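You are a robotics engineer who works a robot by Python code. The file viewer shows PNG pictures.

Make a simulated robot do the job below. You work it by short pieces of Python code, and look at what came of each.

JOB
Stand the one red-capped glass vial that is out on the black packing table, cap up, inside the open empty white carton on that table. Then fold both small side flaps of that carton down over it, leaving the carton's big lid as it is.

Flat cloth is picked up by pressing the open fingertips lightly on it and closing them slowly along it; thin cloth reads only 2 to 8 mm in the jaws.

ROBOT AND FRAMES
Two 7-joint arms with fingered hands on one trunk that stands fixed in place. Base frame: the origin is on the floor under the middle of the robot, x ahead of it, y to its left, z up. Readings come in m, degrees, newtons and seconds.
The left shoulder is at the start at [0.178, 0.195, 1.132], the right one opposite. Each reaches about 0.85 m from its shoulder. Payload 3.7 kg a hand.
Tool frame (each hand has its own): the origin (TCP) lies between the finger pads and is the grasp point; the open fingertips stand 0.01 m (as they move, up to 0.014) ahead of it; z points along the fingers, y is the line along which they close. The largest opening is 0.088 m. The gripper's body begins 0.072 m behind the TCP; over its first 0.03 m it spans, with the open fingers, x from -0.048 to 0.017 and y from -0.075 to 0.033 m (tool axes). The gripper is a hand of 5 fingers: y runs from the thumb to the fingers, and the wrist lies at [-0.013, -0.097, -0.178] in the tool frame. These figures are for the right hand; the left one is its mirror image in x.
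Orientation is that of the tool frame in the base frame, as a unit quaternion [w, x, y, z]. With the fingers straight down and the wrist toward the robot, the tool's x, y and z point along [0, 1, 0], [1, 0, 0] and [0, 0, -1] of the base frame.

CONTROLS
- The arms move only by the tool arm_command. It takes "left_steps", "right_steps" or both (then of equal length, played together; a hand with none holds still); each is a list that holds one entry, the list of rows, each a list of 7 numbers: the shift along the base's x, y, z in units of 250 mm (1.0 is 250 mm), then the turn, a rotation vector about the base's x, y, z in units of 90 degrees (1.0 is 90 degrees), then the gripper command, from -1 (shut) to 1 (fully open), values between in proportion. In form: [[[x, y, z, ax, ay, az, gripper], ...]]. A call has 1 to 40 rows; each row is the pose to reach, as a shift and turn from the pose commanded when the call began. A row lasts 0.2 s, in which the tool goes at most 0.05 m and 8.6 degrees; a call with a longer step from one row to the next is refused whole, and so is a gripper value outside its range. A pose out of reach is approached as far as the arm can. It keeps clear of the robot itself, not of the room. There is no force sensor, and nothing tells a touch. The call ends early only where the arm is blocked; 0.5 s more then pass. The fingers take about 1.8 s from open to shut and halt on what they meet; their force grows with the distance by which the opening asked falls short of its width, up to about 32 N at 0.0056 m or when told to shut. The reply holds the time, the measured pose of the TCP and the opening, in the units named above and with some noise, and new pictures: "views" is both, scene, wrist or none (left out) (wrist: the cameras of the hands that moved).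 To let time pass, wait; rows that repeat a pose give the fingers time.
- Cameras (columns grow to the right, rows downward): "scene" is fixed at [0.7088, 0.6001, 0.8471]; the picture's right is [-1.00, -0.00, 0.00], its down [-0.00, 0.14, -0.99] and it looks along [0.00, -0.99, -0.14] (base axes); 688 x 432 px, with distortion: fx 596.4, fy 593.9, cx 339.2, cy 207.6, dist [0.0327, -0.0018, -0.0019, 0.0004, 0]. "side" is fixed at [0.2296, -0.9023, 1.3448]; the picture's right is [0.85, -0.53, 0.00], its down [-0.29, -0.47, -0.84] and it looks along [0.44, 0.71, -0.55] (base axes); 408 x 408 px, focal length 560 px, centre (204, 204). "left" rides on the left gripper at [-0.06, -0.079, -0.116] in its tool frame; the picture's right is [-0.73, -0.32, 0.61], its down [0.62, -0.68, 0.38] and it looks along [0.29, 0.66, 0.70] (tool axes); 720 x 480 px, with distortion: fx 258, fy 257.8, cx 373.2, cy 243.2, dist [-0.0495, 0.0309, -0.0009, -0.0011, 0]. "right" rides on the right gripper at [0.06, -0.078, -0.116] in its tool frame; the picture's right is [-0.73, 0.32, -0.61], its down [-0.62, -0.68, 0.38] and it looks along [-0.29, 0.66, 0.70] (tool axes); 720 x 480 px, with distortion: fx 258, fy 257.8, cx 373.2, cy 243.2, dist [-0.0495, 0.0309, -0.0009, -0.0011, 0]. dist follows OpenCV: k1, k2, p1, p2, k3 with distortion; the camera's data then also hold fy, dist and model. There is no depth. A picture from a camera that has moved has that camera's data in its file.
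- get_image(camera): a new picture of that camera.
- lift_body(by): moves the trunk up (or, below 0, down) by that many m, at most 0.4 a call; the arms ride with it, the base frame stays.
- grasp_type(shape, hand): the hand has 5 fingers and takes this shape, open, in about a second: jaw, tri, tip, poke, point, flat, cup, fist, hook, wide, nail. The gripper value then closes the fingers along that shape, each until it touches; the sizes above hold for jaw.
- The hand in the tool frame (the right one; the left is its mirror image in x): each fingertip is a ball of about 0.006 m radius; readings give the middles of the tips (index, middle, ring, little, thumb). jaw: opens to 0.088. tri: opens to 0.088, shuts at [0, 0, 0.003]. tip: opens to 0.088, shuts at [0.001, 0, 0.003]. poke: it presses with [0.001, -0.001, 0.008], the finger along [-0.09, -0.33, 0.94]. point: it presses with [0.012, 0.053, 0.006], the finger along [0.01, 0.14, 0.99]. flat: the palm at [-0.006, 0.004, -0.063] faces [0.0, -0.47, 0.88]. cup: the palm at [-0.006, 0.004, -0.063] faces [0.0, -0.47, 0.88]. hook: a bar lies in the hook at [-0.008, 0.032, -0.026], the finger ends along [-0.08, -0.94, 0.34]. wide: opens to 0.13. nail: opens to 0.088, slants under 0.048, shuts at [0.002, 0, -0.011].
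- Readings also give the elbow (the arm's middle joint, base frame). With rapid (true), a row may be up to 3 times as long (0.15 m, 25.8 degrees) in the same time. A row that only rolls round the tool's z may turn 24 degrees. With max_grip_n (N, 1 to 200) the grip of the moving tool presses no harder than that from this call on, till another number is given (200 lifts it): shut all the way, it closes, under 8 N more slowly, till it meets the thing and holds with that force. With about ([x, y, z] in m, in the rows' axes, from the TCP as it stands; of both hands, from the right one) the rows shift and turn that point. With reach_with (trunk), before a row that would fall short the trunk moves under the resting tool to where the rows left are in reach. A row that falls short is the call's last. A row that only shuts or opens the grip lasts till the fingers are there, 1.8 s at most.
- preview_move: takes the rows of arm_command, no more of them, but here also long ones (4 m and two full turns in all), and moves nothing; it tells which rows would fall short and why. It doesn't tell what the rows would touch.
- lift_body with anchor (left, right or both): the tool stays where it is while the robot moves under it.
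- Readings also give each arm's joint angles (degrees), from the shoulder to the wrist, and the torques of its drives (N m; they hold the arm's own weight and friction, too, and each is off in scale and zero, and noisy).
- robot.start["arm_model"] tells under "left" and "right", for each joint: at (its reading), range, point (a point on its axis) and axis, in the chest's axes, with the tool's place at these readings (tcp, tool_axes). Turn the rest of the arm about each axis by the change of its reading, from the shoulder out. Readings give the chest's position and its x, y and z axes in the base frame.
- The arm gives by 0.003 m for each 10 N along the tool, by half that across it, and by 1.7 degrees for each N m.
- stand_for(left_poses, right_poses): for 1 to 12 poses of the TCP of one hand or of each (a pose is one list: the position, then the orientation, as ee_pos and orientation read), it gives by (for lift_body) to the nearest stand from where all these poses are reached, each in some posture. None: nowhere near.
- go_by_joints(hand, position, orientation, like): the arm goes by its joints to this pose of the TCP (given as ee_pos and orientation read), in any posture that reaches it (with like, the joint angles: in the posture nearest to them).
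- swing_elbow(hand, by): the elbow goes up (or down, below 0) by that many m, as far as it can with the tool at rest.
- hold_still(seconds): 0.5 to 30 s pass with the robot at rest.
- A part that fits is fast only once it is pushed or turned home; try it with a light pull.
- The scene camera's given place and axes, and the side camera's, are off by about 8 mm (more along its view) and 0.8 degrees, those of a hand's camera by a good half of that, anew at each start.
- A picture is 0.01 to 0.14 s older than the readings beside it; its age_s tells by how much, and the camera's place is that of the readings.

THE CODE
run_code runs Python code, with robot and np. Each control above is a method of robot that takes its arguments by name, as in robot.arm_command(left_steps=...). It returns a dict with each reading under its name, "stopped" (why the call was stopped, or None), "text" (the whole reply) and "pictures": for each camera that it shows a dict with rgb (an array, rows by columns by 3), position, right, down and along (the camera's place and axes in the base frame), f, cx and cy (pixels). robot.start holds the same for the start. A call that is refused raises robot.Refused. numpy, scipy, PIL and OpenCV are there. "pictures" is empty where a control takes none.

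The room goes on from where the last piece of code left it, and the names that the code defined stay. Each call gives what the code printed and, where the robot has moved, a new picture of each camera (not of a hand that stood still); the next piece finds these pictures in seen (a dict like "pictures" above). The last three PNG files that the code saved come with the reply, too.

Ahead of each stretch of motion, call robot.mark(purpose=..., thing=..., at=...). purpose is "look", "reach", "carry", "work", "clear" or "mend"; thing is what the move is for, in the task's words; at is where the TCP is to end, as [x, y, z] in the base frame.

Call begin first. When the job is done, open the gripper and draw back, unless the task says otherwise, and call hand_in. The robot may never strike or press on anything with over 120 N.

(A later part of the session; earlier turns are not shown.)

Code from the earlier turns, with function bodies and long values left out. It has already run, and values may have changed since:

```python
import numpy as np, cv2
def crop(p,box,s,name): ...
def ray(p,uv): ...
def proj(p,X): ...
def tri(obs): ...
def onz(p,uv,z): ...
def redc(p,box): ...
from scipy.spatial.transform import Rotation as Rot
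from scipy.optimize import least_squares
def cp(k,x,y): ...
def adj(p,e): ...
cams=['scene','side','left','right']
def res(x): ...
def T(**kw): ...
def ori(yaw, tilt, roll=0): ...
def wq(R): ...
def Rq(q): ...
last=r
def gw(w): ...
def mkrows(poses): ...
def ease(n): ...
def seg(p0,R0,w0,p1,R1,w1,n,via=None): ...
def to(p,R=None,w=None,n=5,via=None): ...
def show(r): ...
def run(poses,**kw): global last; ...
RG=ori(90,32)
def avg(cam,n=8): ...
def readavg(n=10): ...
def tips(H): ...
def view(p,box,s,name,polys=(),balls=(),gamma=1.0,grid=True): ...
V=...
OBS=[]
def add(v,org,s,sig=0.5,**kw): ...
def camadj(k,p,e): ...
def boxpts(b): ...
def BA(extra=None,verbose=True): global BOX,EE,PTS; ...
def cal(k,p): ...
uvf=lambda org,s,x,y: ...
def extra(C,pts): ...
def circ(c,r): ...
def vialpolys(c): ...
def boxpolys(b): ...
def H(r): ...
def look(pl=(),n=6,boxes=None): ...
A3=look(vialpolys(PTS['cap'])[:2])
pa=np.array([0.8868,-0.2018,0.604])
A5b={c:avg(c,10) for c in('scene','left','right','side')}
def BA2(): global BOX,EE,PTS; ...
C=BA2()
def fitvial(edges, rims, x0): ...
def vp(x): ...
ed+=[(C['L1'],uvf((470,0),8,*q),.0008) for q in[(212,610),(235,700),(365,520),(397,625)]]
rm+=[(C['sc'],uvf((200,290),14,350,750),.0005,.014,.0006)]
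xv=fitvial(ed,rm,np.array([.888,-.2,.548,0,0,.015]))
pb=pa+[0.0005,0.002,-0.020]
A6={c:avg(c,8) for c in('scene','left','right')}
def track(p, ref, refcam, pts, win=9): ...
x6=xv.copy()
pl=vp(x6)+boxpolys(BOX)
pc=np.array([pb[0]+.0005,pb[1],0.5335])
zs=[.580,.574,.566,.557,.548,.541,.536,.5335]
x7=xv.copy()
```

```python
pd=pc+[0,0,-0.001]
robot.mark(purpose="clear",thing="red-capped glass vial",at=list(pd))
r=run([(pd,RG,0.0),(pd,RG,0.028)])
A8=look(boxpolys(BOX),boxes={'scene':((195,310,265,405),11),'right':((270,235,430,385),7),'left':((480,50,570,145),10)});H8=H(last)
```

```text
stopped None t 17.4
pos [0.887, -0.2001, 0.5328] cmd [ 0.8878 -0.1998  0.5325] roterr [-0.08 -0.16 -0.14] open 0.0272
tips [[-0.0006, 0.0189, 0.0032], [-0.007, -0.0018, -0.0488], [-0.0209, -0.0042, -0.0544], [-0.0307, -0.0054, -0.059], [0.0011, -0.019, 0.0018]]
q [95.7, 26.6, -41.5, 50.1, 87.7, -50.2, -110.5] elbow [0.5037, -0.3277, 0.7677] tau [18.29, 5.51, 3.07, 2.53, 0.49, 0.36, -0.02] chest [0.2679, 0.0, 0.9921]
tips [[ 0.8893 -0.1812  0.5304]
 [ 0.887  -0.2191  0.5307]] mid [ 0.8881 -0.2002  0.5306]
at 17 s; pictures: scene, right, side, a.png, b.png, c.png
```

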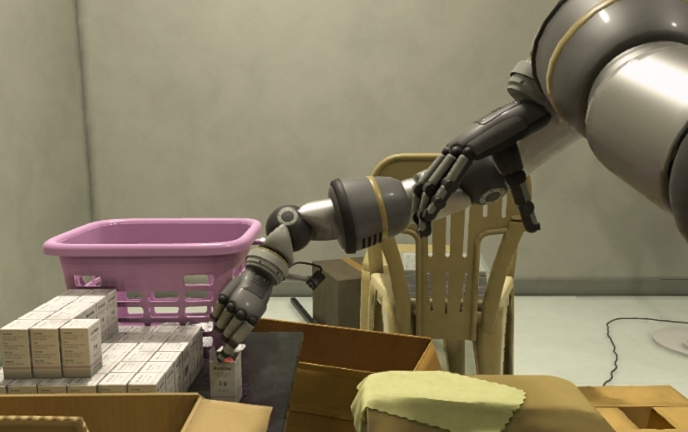

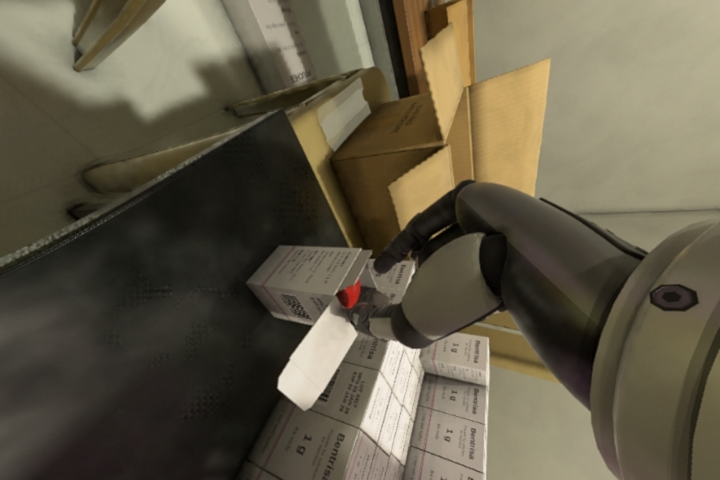

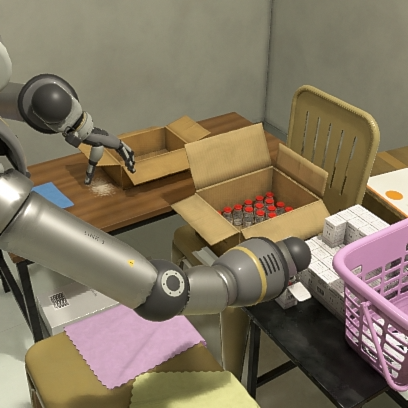

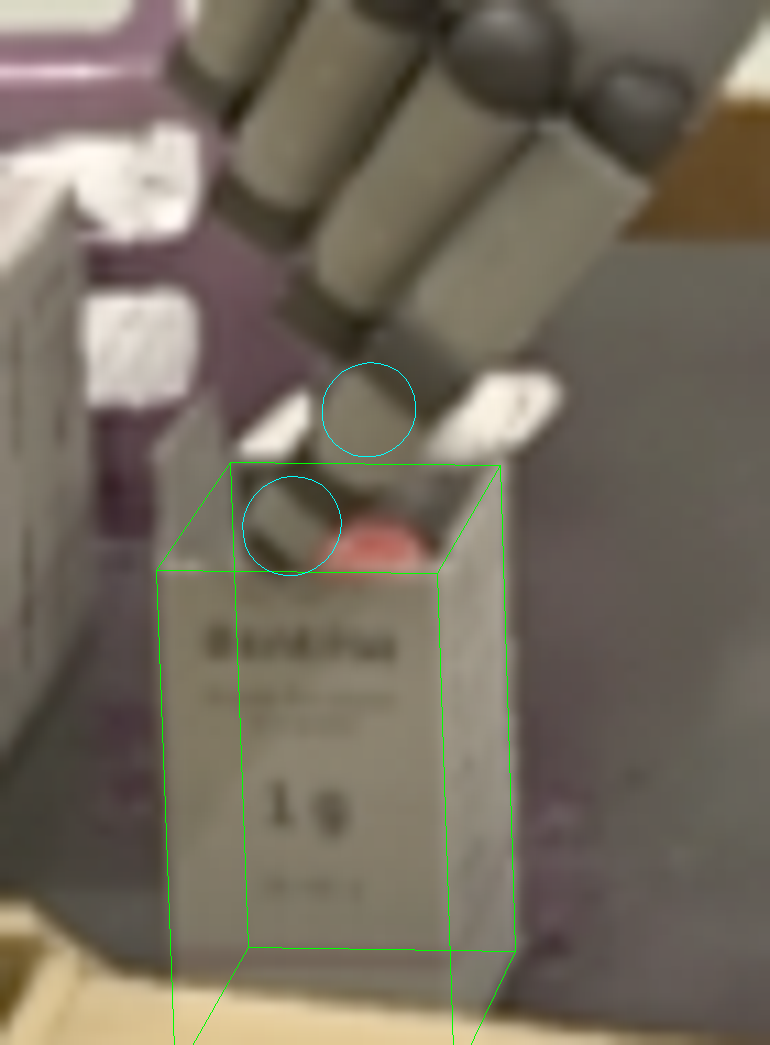

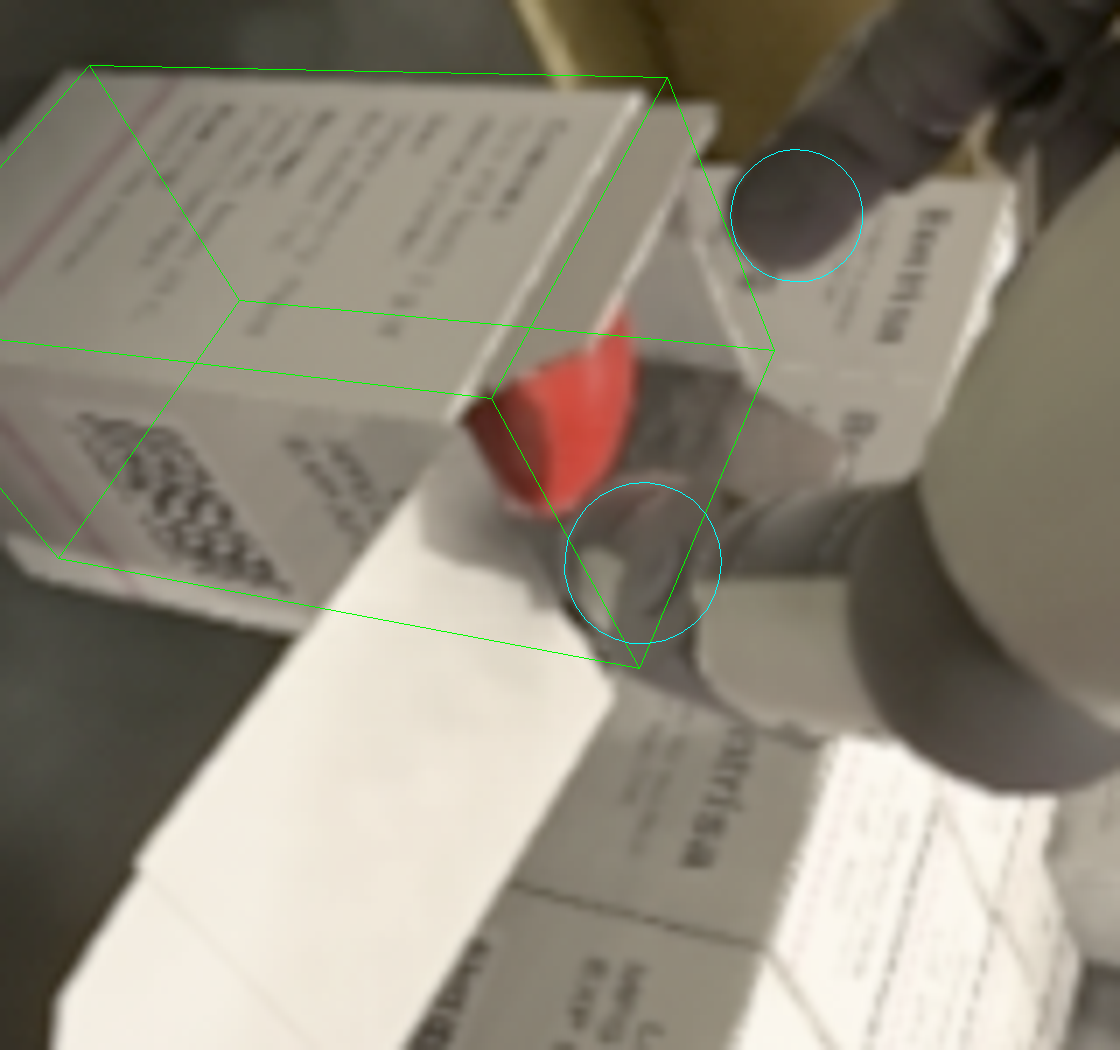

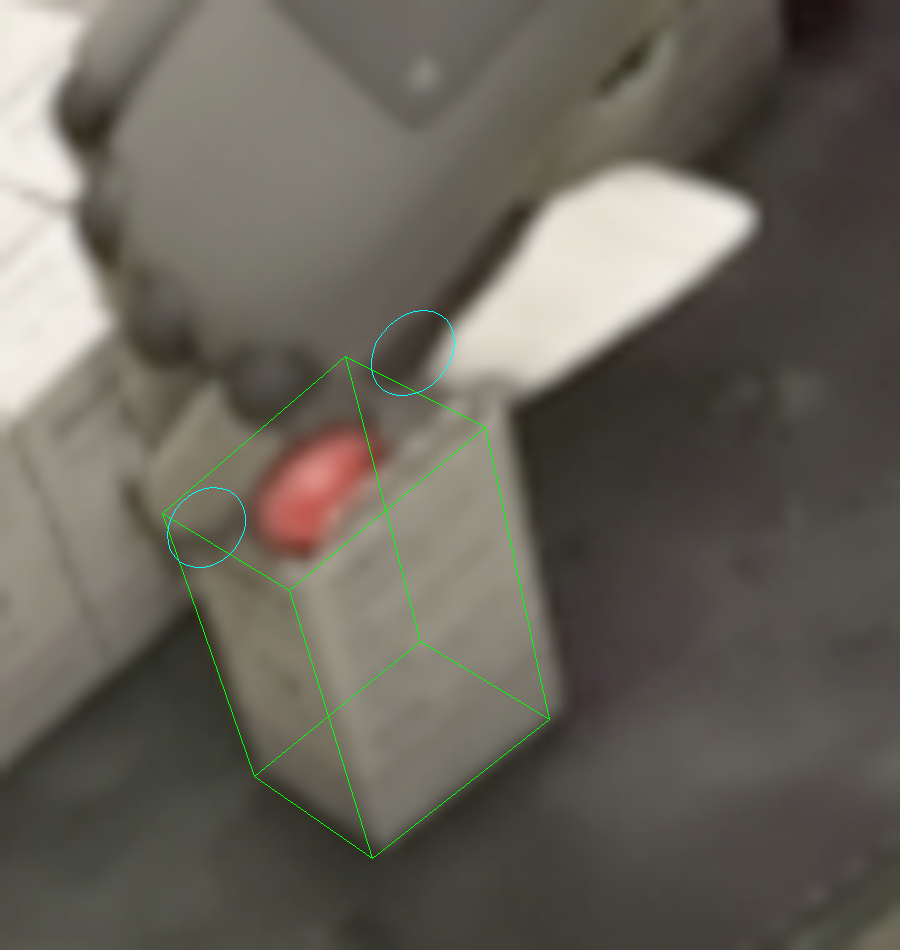

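```python
RF=ori(-2.5,0)
pe=np.array([0.888,-0.203,0.556])
robot.mark(purpose="reach",thing="side flaps of the carton",at=list(pe))
poses=[(pd+[0,0,.004],RG,0.028),(pd+[0,0,.012],RG,0.030),(pd+[-.001,0,.022],RG,0.032)]
poses+=seg(pd+[-.001,0,.022],RG,0.032,pe,RF,0.052,15,via=[0.885,-0.201,0.575])
print(robot.preview_move(right_steps=[mkrows(poses)])['text'])
r=run(poses)
A9=look(boxpolys(BOX),boxes={'scene':((185,295,285,405),9),'right':((260,210,430,380),7),'left':((470,40,570,145),9)});H9=H(last)
```

```text
every row is in reach
right fingertips at the last pose, as now bent (base frame): [[0.907, -0.204, 0.554], [0.886, -0.21, 0.606], [0.883, -0.224, 0.612], [0.882, -0.234, 0.616], [0.869, -0.202, 0.555]]
stopped None t 21.6
pos [0.8893, -0.2049, 0.5546] cmd [ 0.888 -0.203  0.556] roterr [-0.08  0.08  0.07] open 0.0487
tips [[-0.0005, 0.0319, 0.0036], [-0.007, -0.0032, -0.0401], [-0.0207, -0.006, -0.0469], [-0.0312, -0.0066, -0.0519], [-0.0009, -0.0316, 0.0025]]
q [90.4, 20.7, -32.4, 67.5, 19.4, -59.2, 25.3] elbow [0.4972, -0.2961, 0.7378] tau [17.6, 3.64, 2.84, 3.58, 0.01, 0.58, -0.02] chest [0.268, -0.0001, 0.9916]
tips [[ 0.9211 -0.2068  0.551 ]
 [ 0.8577 -0.2045  0.5521]] mid [ 0.8894 -0.2056  0.5516]
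at 22 s; pictures: scene, right, side, a.png, b.png, c.png
```

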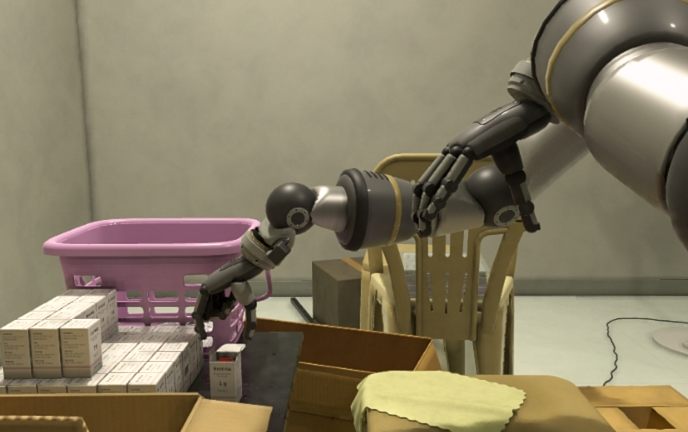

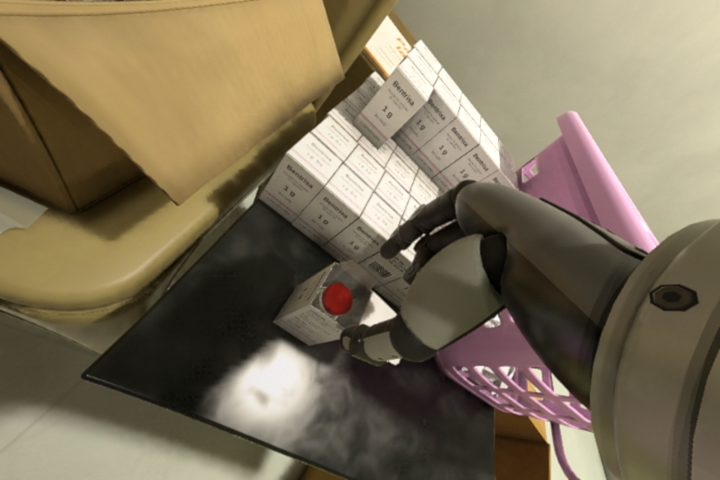

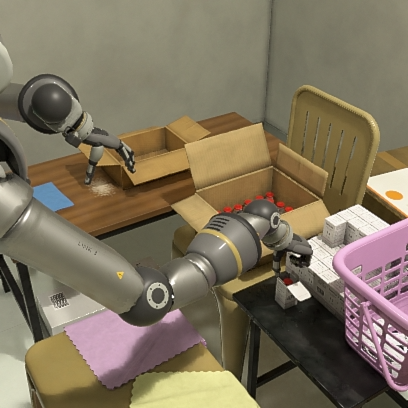

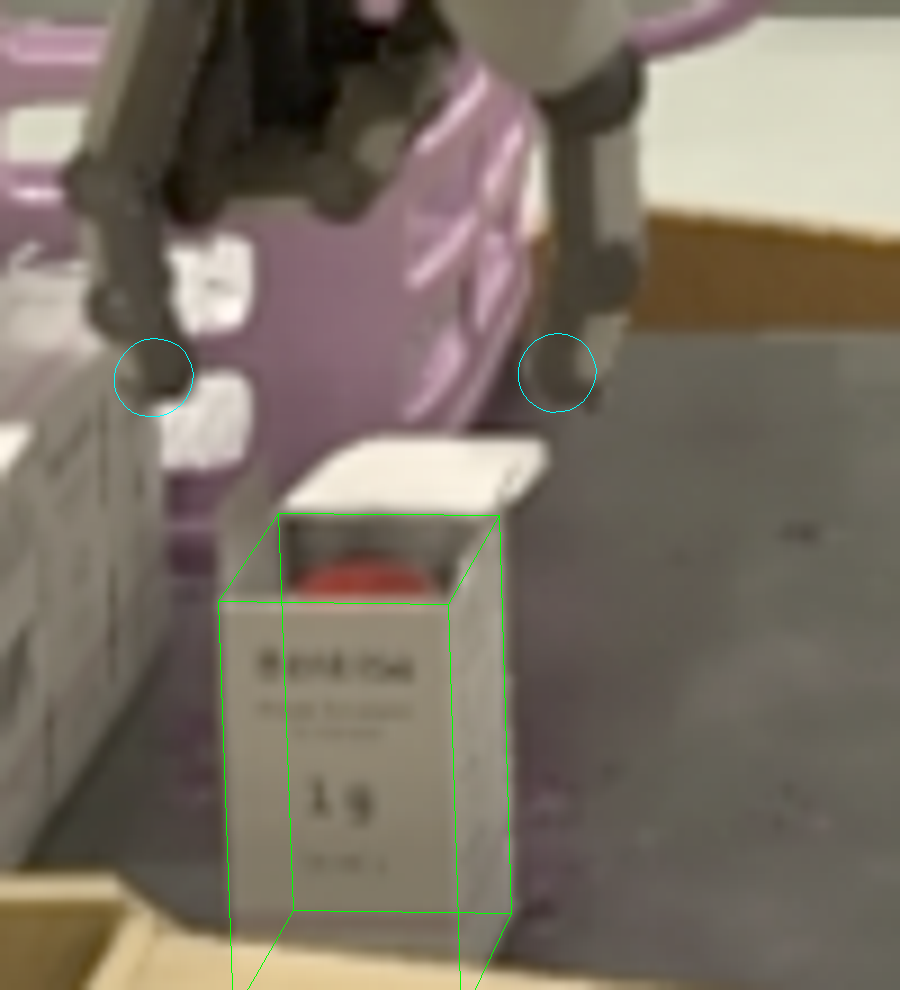

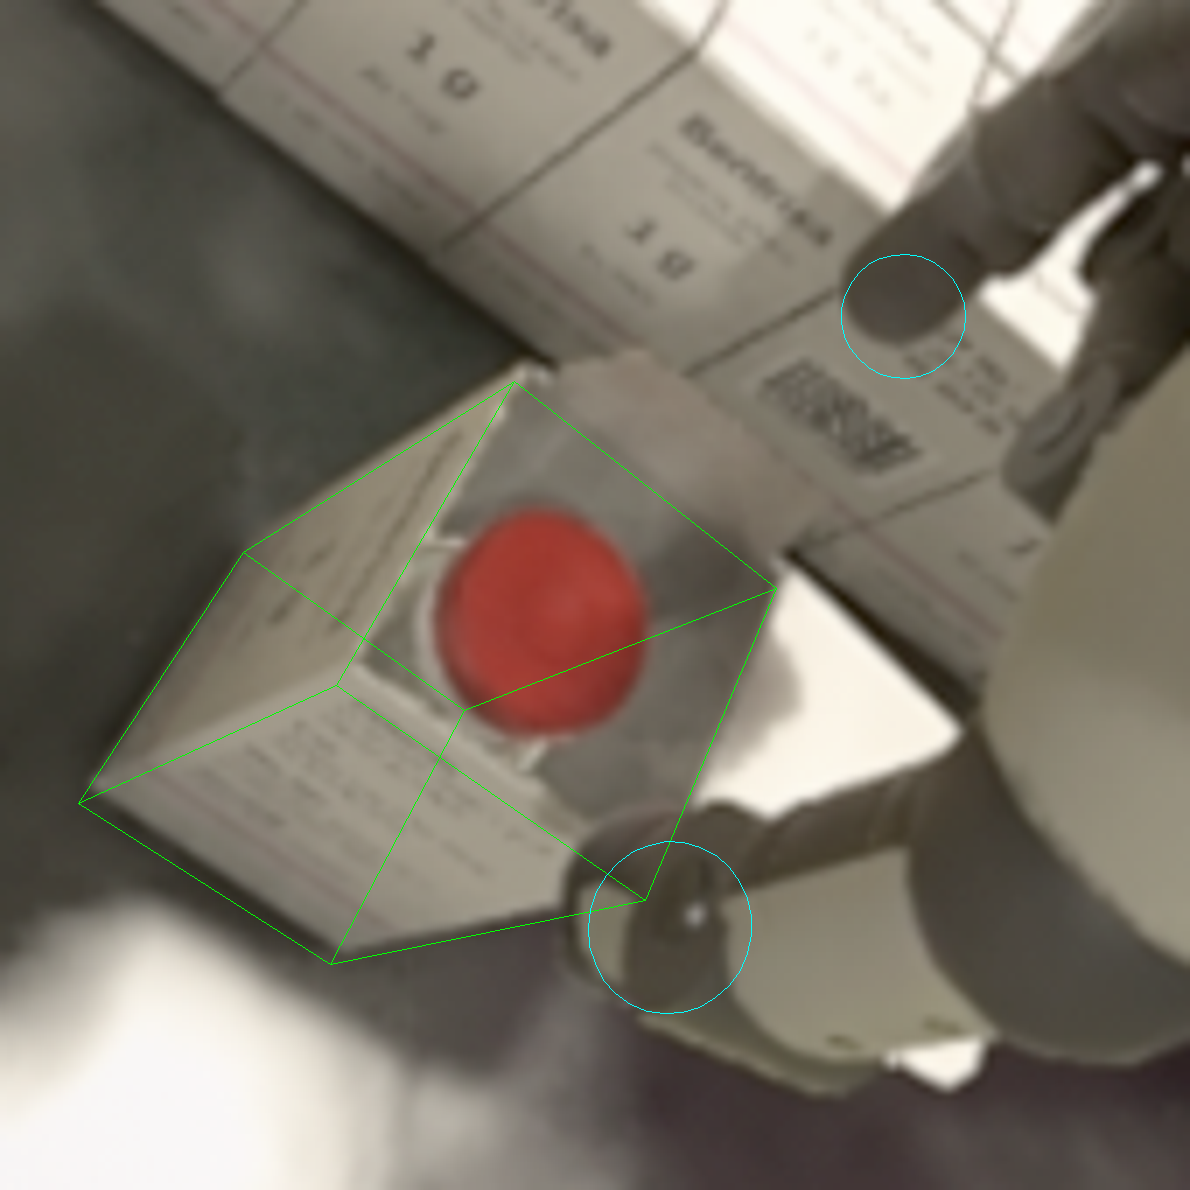

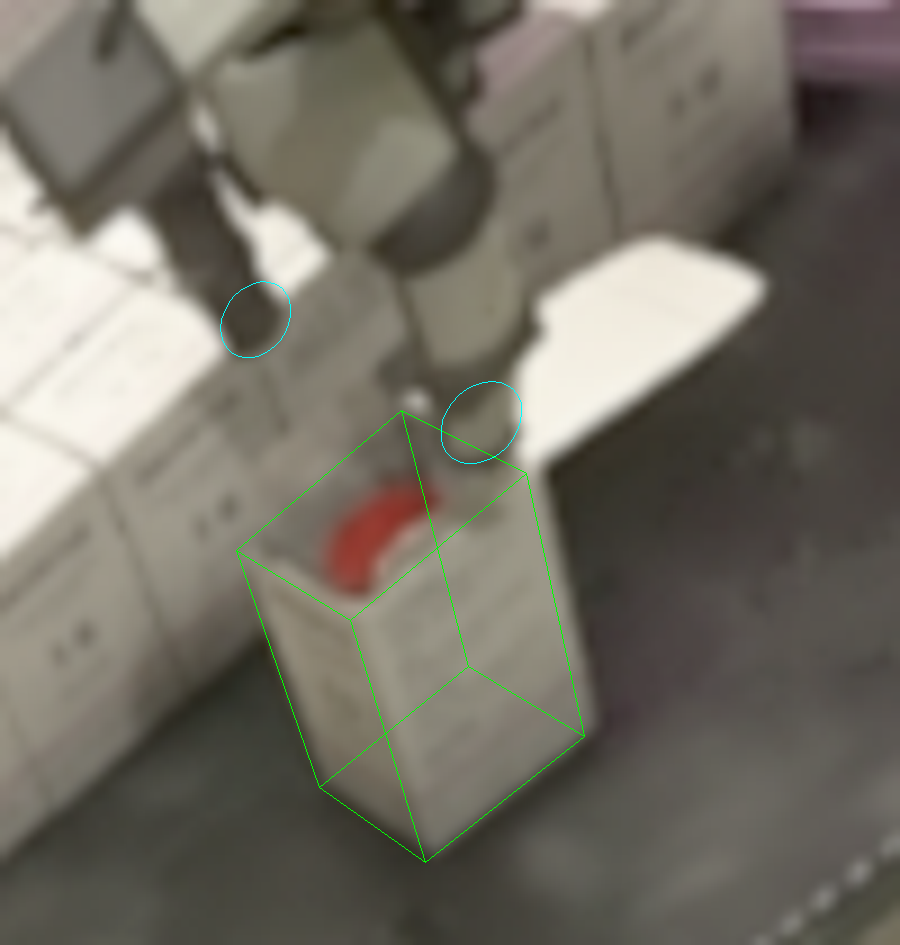

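```python
def fitbox(ob,pr,b0,fixed=()):
    # ob: list of (camera key, name, uv); right camera gets a small free shift
    def cs(x): return {'sc':C['sc'],'L1':C['L1'],'sd':C['sd'],'R':adj(pr,x[3:9])}
    def res(x):
        q=boxpts(np.r_[x[:3],b0[3:]]);q.update({n:PTS[n] for n in fixed});c=cs(x)
        return np.r_[np.concatenate([(proj(c[k],q[n])[0]-uv)/.6 for k,n,uv in ob]),x[3:6]/.0015,x[6:9]/.004]
    so=least_squares(res,np.r_[b0[:3],np.zeros(6)],x_scale=1e-3,loss='soft_l1');print('box',so.x.round(4),'res',so.fun.round(1))
    return np.r_[so.x[:3],b0[3:]],cs(so.x)['R']
ob=[('R',n,uvf((260,210),7,*q)) for n,q in dict(Tpp=(522,362),Tmp=(350,662),Tpm=(782,560),Bmp=(92,787),Bmm=(338,950),Bpp=(248,548)).items()]
ob+=[('sc',n,uvf((185,295),9,*q)) for n,q in dict(Tpp=(222,598),Tmp=(452,600),Tpm=(282,508)).items()]
ob+=[('L1',n,uvf((470,40),9,*q)) for n,q in dict(Tmp=(358,605),Tpp=(248,542),Tmm=(540,465),Bmp=(430,850),Bmm=(597,728)).items()]
B2,R9=fitbox(ob,cal('right',A9['right']),BOX)
print('index',tri([(R9,uvf((260,210),7,900,287)),(C['sc'],uvf((185,295),9,158,368)),(C['L1'],uvf((470,40),9,252,315))]))
print('thumb',tri([(R9,uvf((260,210),7,645,895)),(C['sc'],uvf((185,295),9,572,372)),(C['L1'],uvf((470,40),9,480,435))]))
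print('cap',onz(R9,uvf((260,210),7,545,620),.517))
view(A9['scene'],(185,310,270,380),14,'a.png',gamma=.6)
view(R9,(260,210,430,380),7,'b.png',polys=boxpolys(B2),gamma=.6)
```

```text
box [ 8.885e-01 -2.028e-01 -4.130e-02 -2.200e-03 -2.300e-03 -4.000e-04
  0.000e+00 -1.800e-03 -2.000e-03] res [-0.   0.3 -0.2  0.4  0.1  1.9 -0.8 -0.   0.5 -0.7  0.6 -2.3 -0.2 -0.3
 -0.3 -0.3 -0.4  0.   0.6  1.1 -0.3  0.1 -0.4 -0.3  1.   0.7 -0.4 -0.1
 -1.4 -1.5 -0.3  0.  -0.4 -0.5]
index (array([ 0.92034481, -0.2064679 ,  0.55272495]), [array([-0.1, -0.6]), array([ 0. , -0.1]), array([0.3, 0.1])])
thumb (array([ 0.85551597, -0.20284895,  0.5528525 ]), [array([-1.3,  0.8]), array([-0.3,  0. ]), array([ 0.1, -0.4])])
cap [ 0.88881433 -0.20194115  0.517     ]
at 22 s; pictures: a.png, b.png
```

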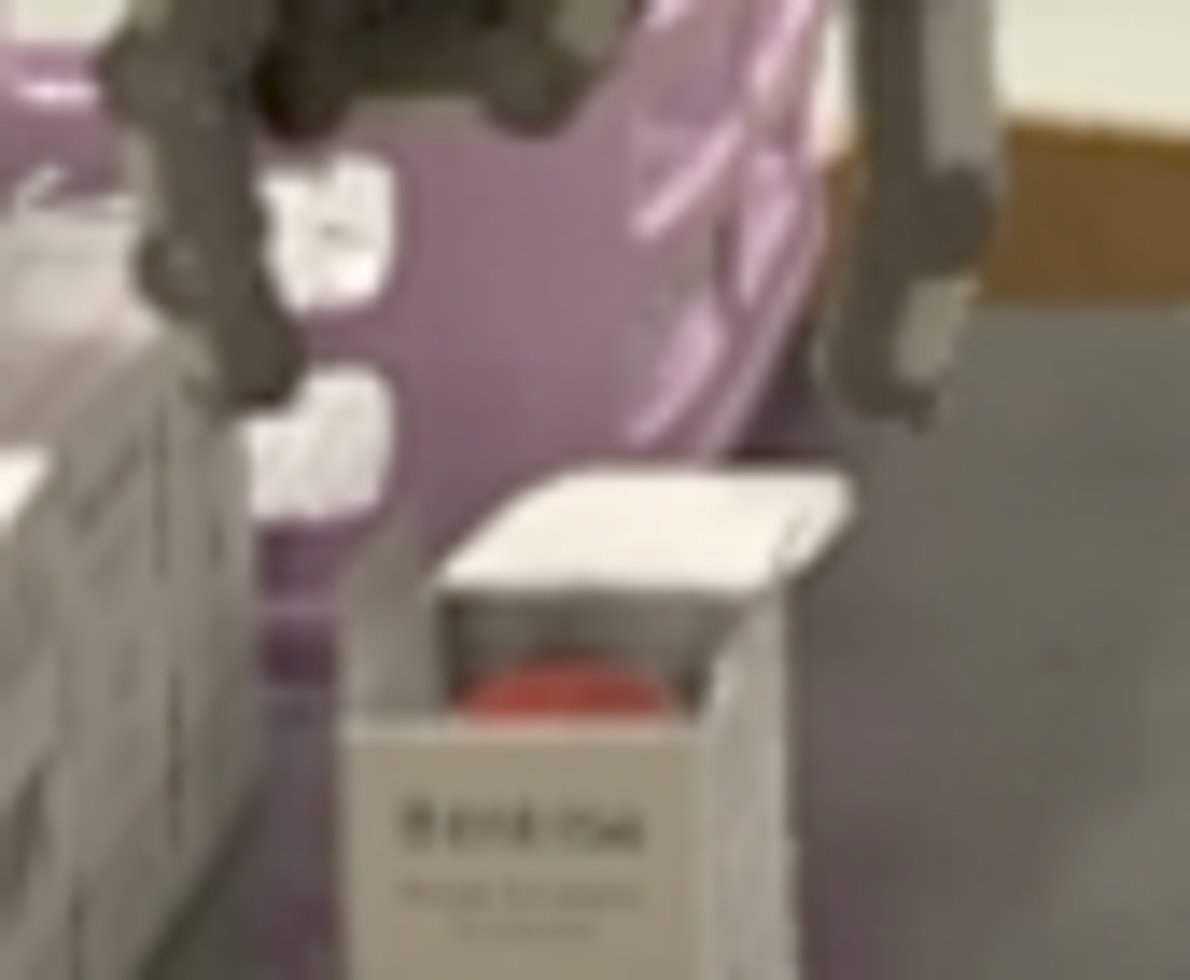

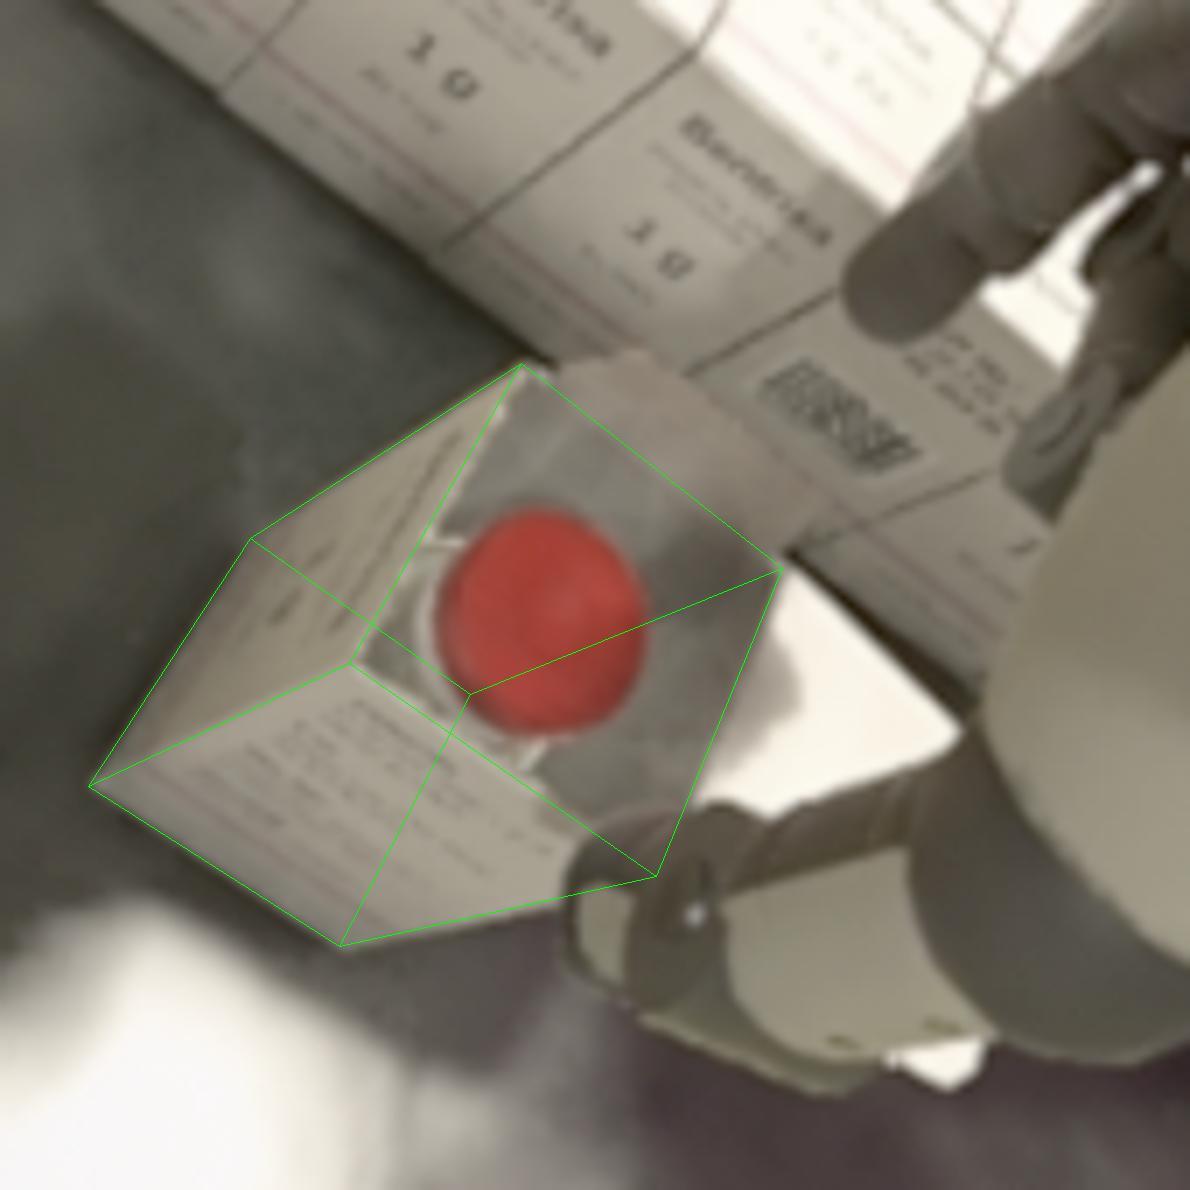

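```python
fx,fy=0.8882,-0.2016
F=lambda z,w:(np.array([fx,fy,z]),RF,w)
robot.mark(purpose="work",thing="side flaps of the carton",at=[fx,fy,0.5335])
poses=[F(.552,.052),F(.546,.052),F(.540,.052),F(.5365,.052),F(.5358,.046),F(.5358,.039),F(.5358,.032),F(.5356,.025),F(.535,.018),F(.5342,.012),F(.5335,.008)]
r=run(poses)
BX={'scene':((190,315,265,385),14),'right':((290,230,420,350),9),'left':((480,50,560,140),11)}
A10=look(boxes=BX);H10=H(last)
```

```text
stopped None t 26.2
pos [0.8878, -0.201, 0.5334] cmd [ 0.8882 -0.2016  0.5335] roterr [0.   0.   0.23] open 0.0073
tips [[0.0023, 0.0048, 0.0022], [-0.0073, -0.002, -0.0414], [-0.0214, -0.0061, -0.048], [-0.031, -0.0045, -0.0533], [0.0007, -0.0064, 0.0008]]
q [89.7, 19.5, -32.8, 64.3, 18.5, -55.9, 25.2] elbow [0.4925, -0.2895, 0.7358] tau [17.84, 3.54, 2.78, 3.43, -0.03, 0.57, 0.0] chest [0.268, -0.0001, 0.9916]
tips [[ 0.8927 -0.1989  0.5312]
 [ 0.8814 -0.2     0.5326]] mid [ 0.8871 -0.1995  0.5319]
at 26 s; pictures: scene, right, side, a.png, b.png, c.png
```

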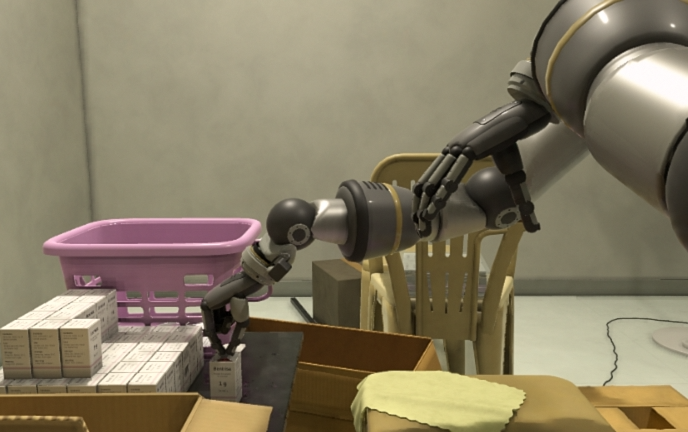

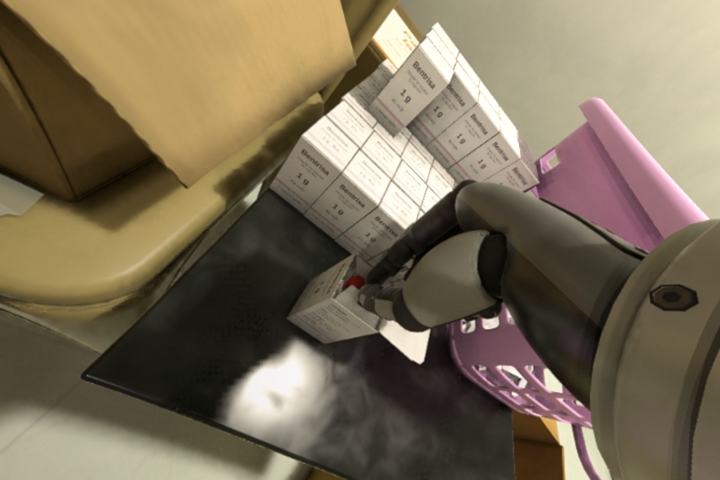

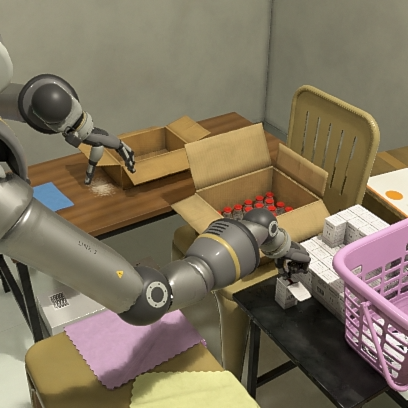

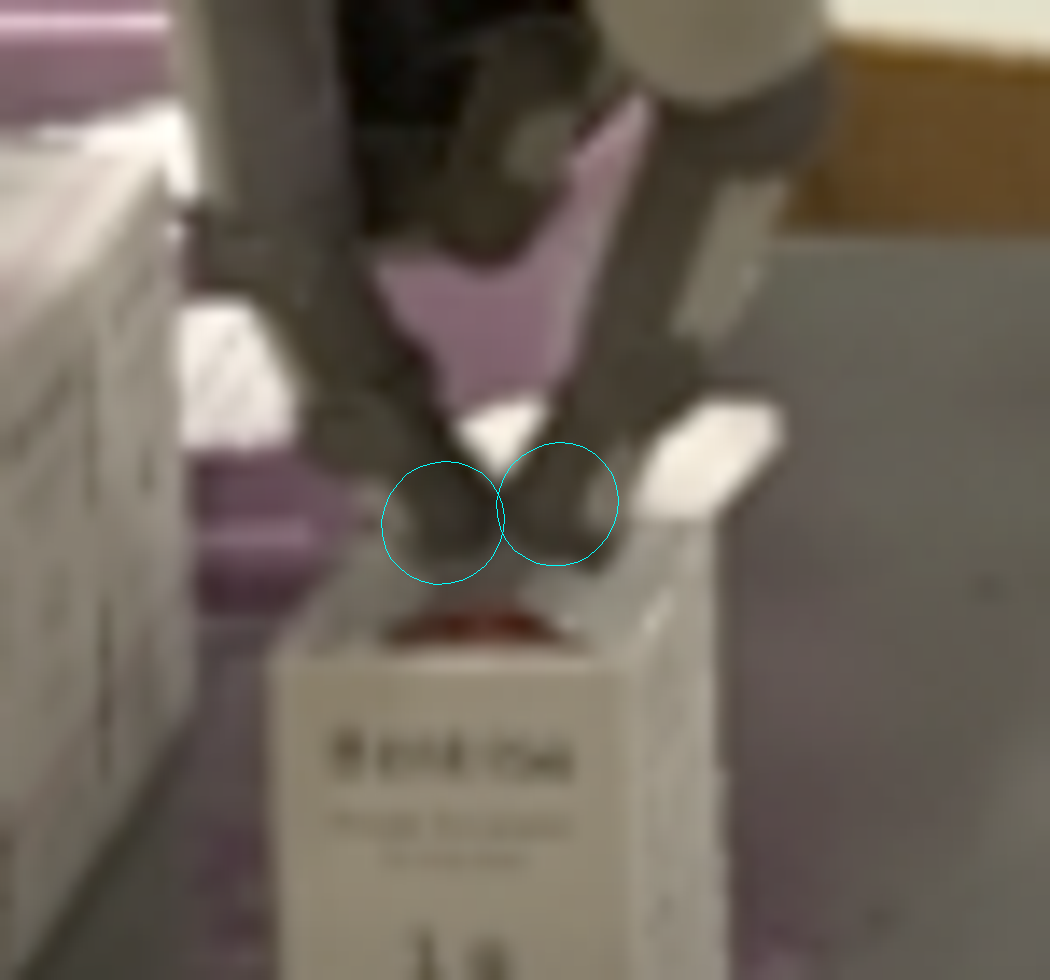

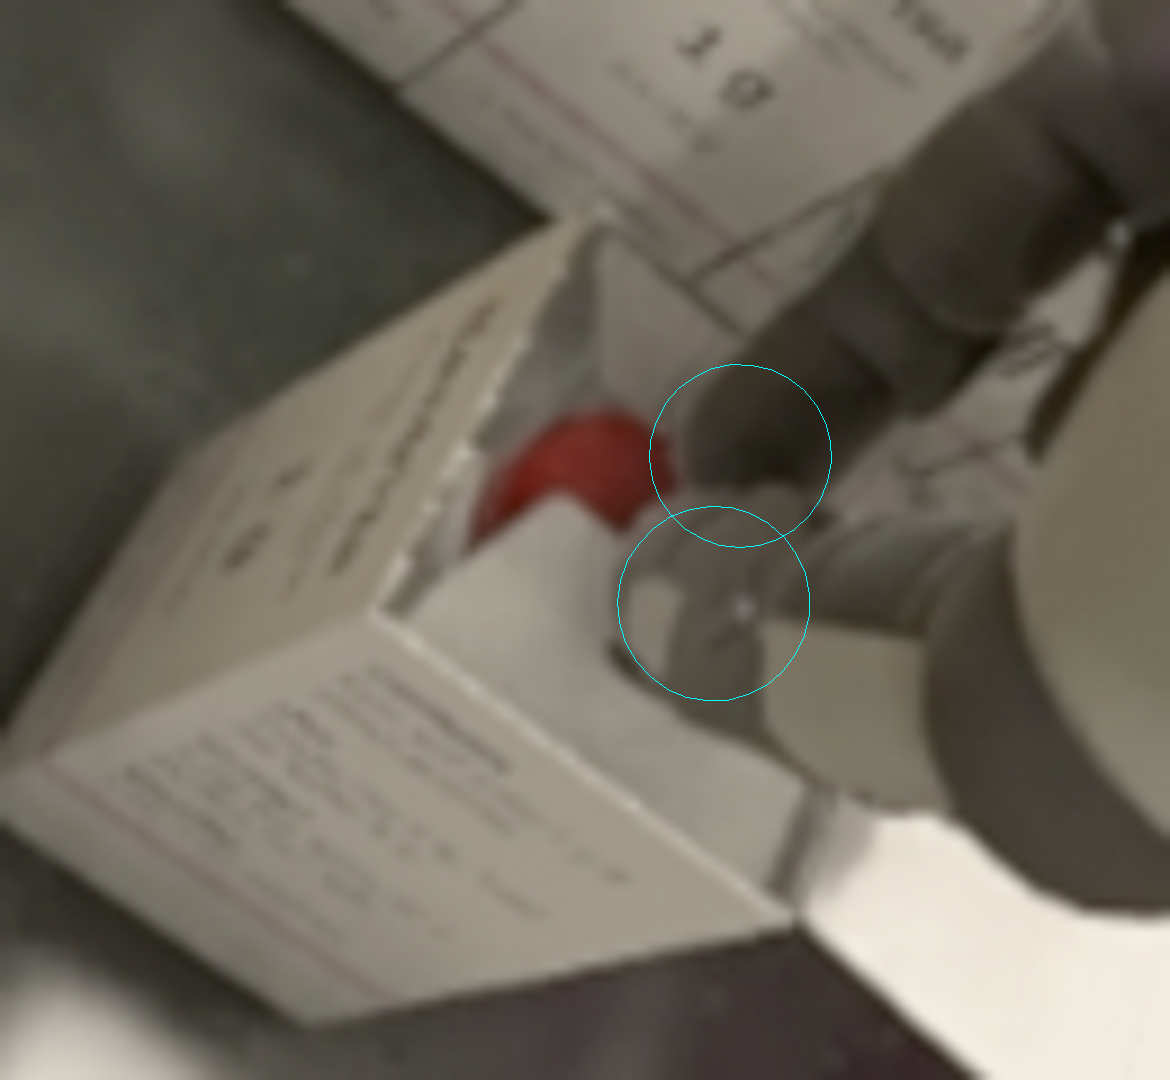

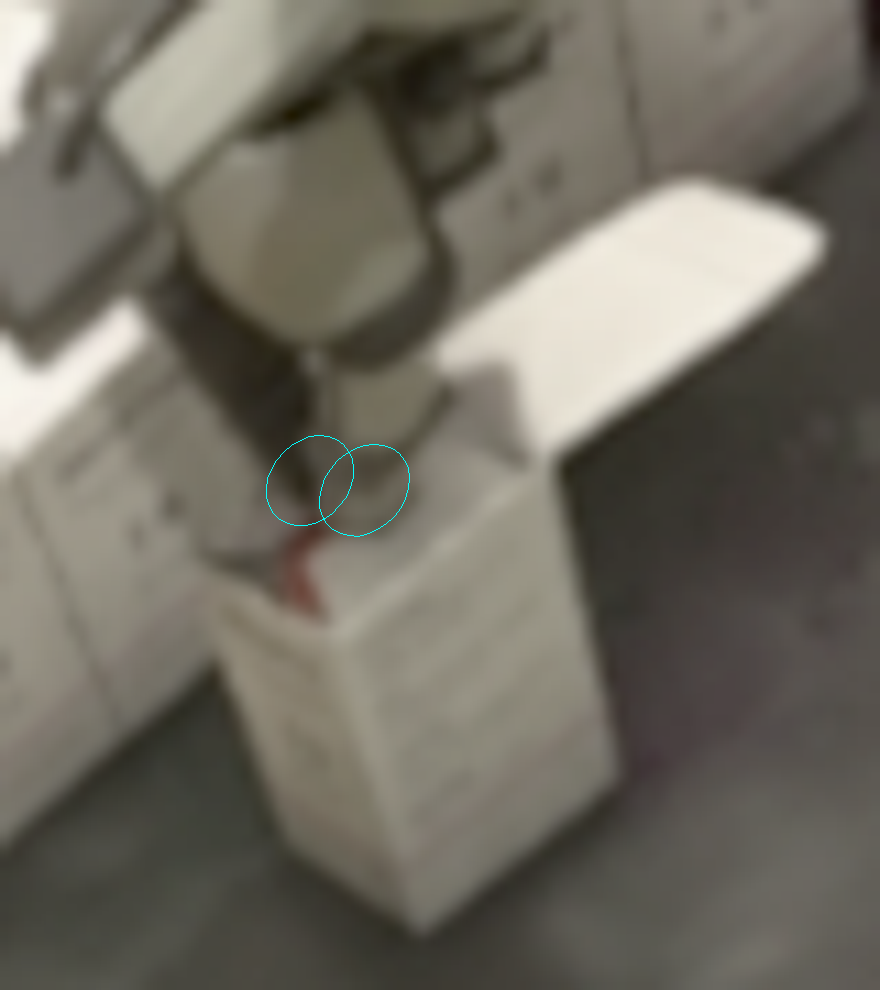

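```python
robot.mark(purpose="work",thing="side flaps of the carton",at=[fx,fy,0.5285])
r=run([F(.5318,.008),F(.530,.008),F(.5285,.008)])
A11=look(boxes=BX);H11=H(last)
```

```text
stopped None t 27.3
pos [0.8884, -0.2008, 0.5304] cmd [ 0.8882 -0.2016  0.5285] roterr [ 0.08 -0.08  0.23] open 0.0086
tips [[0.0012, 0.0103, 0.0026], [-0.0072, -0.0029, -0.0392], [-0.021, -0.0055, -0.0459], [-0.0312, -0.0072, -0.0524], [-0.0001, -0.011, 0.0029]]
q [89.9, 19.2, -32.8, 63.3, 18.5, -55.2, 25.0] elbow [0.496, -0.2869, 0.7371] tau [14.77, 3.31, 2.09, 2.58, 0.09, 0.33, -0.01] chest [0.2676, 0.0001, 0.9913]
tips [[ 0.8987 -0.2     0.5278]
 [ 0.8774 -0.2005  0.5275]] mid [ 0.8881 -0.2002  0.5277]
at 27 s; pictures: scene, side, a.png, b.png, c.png
```

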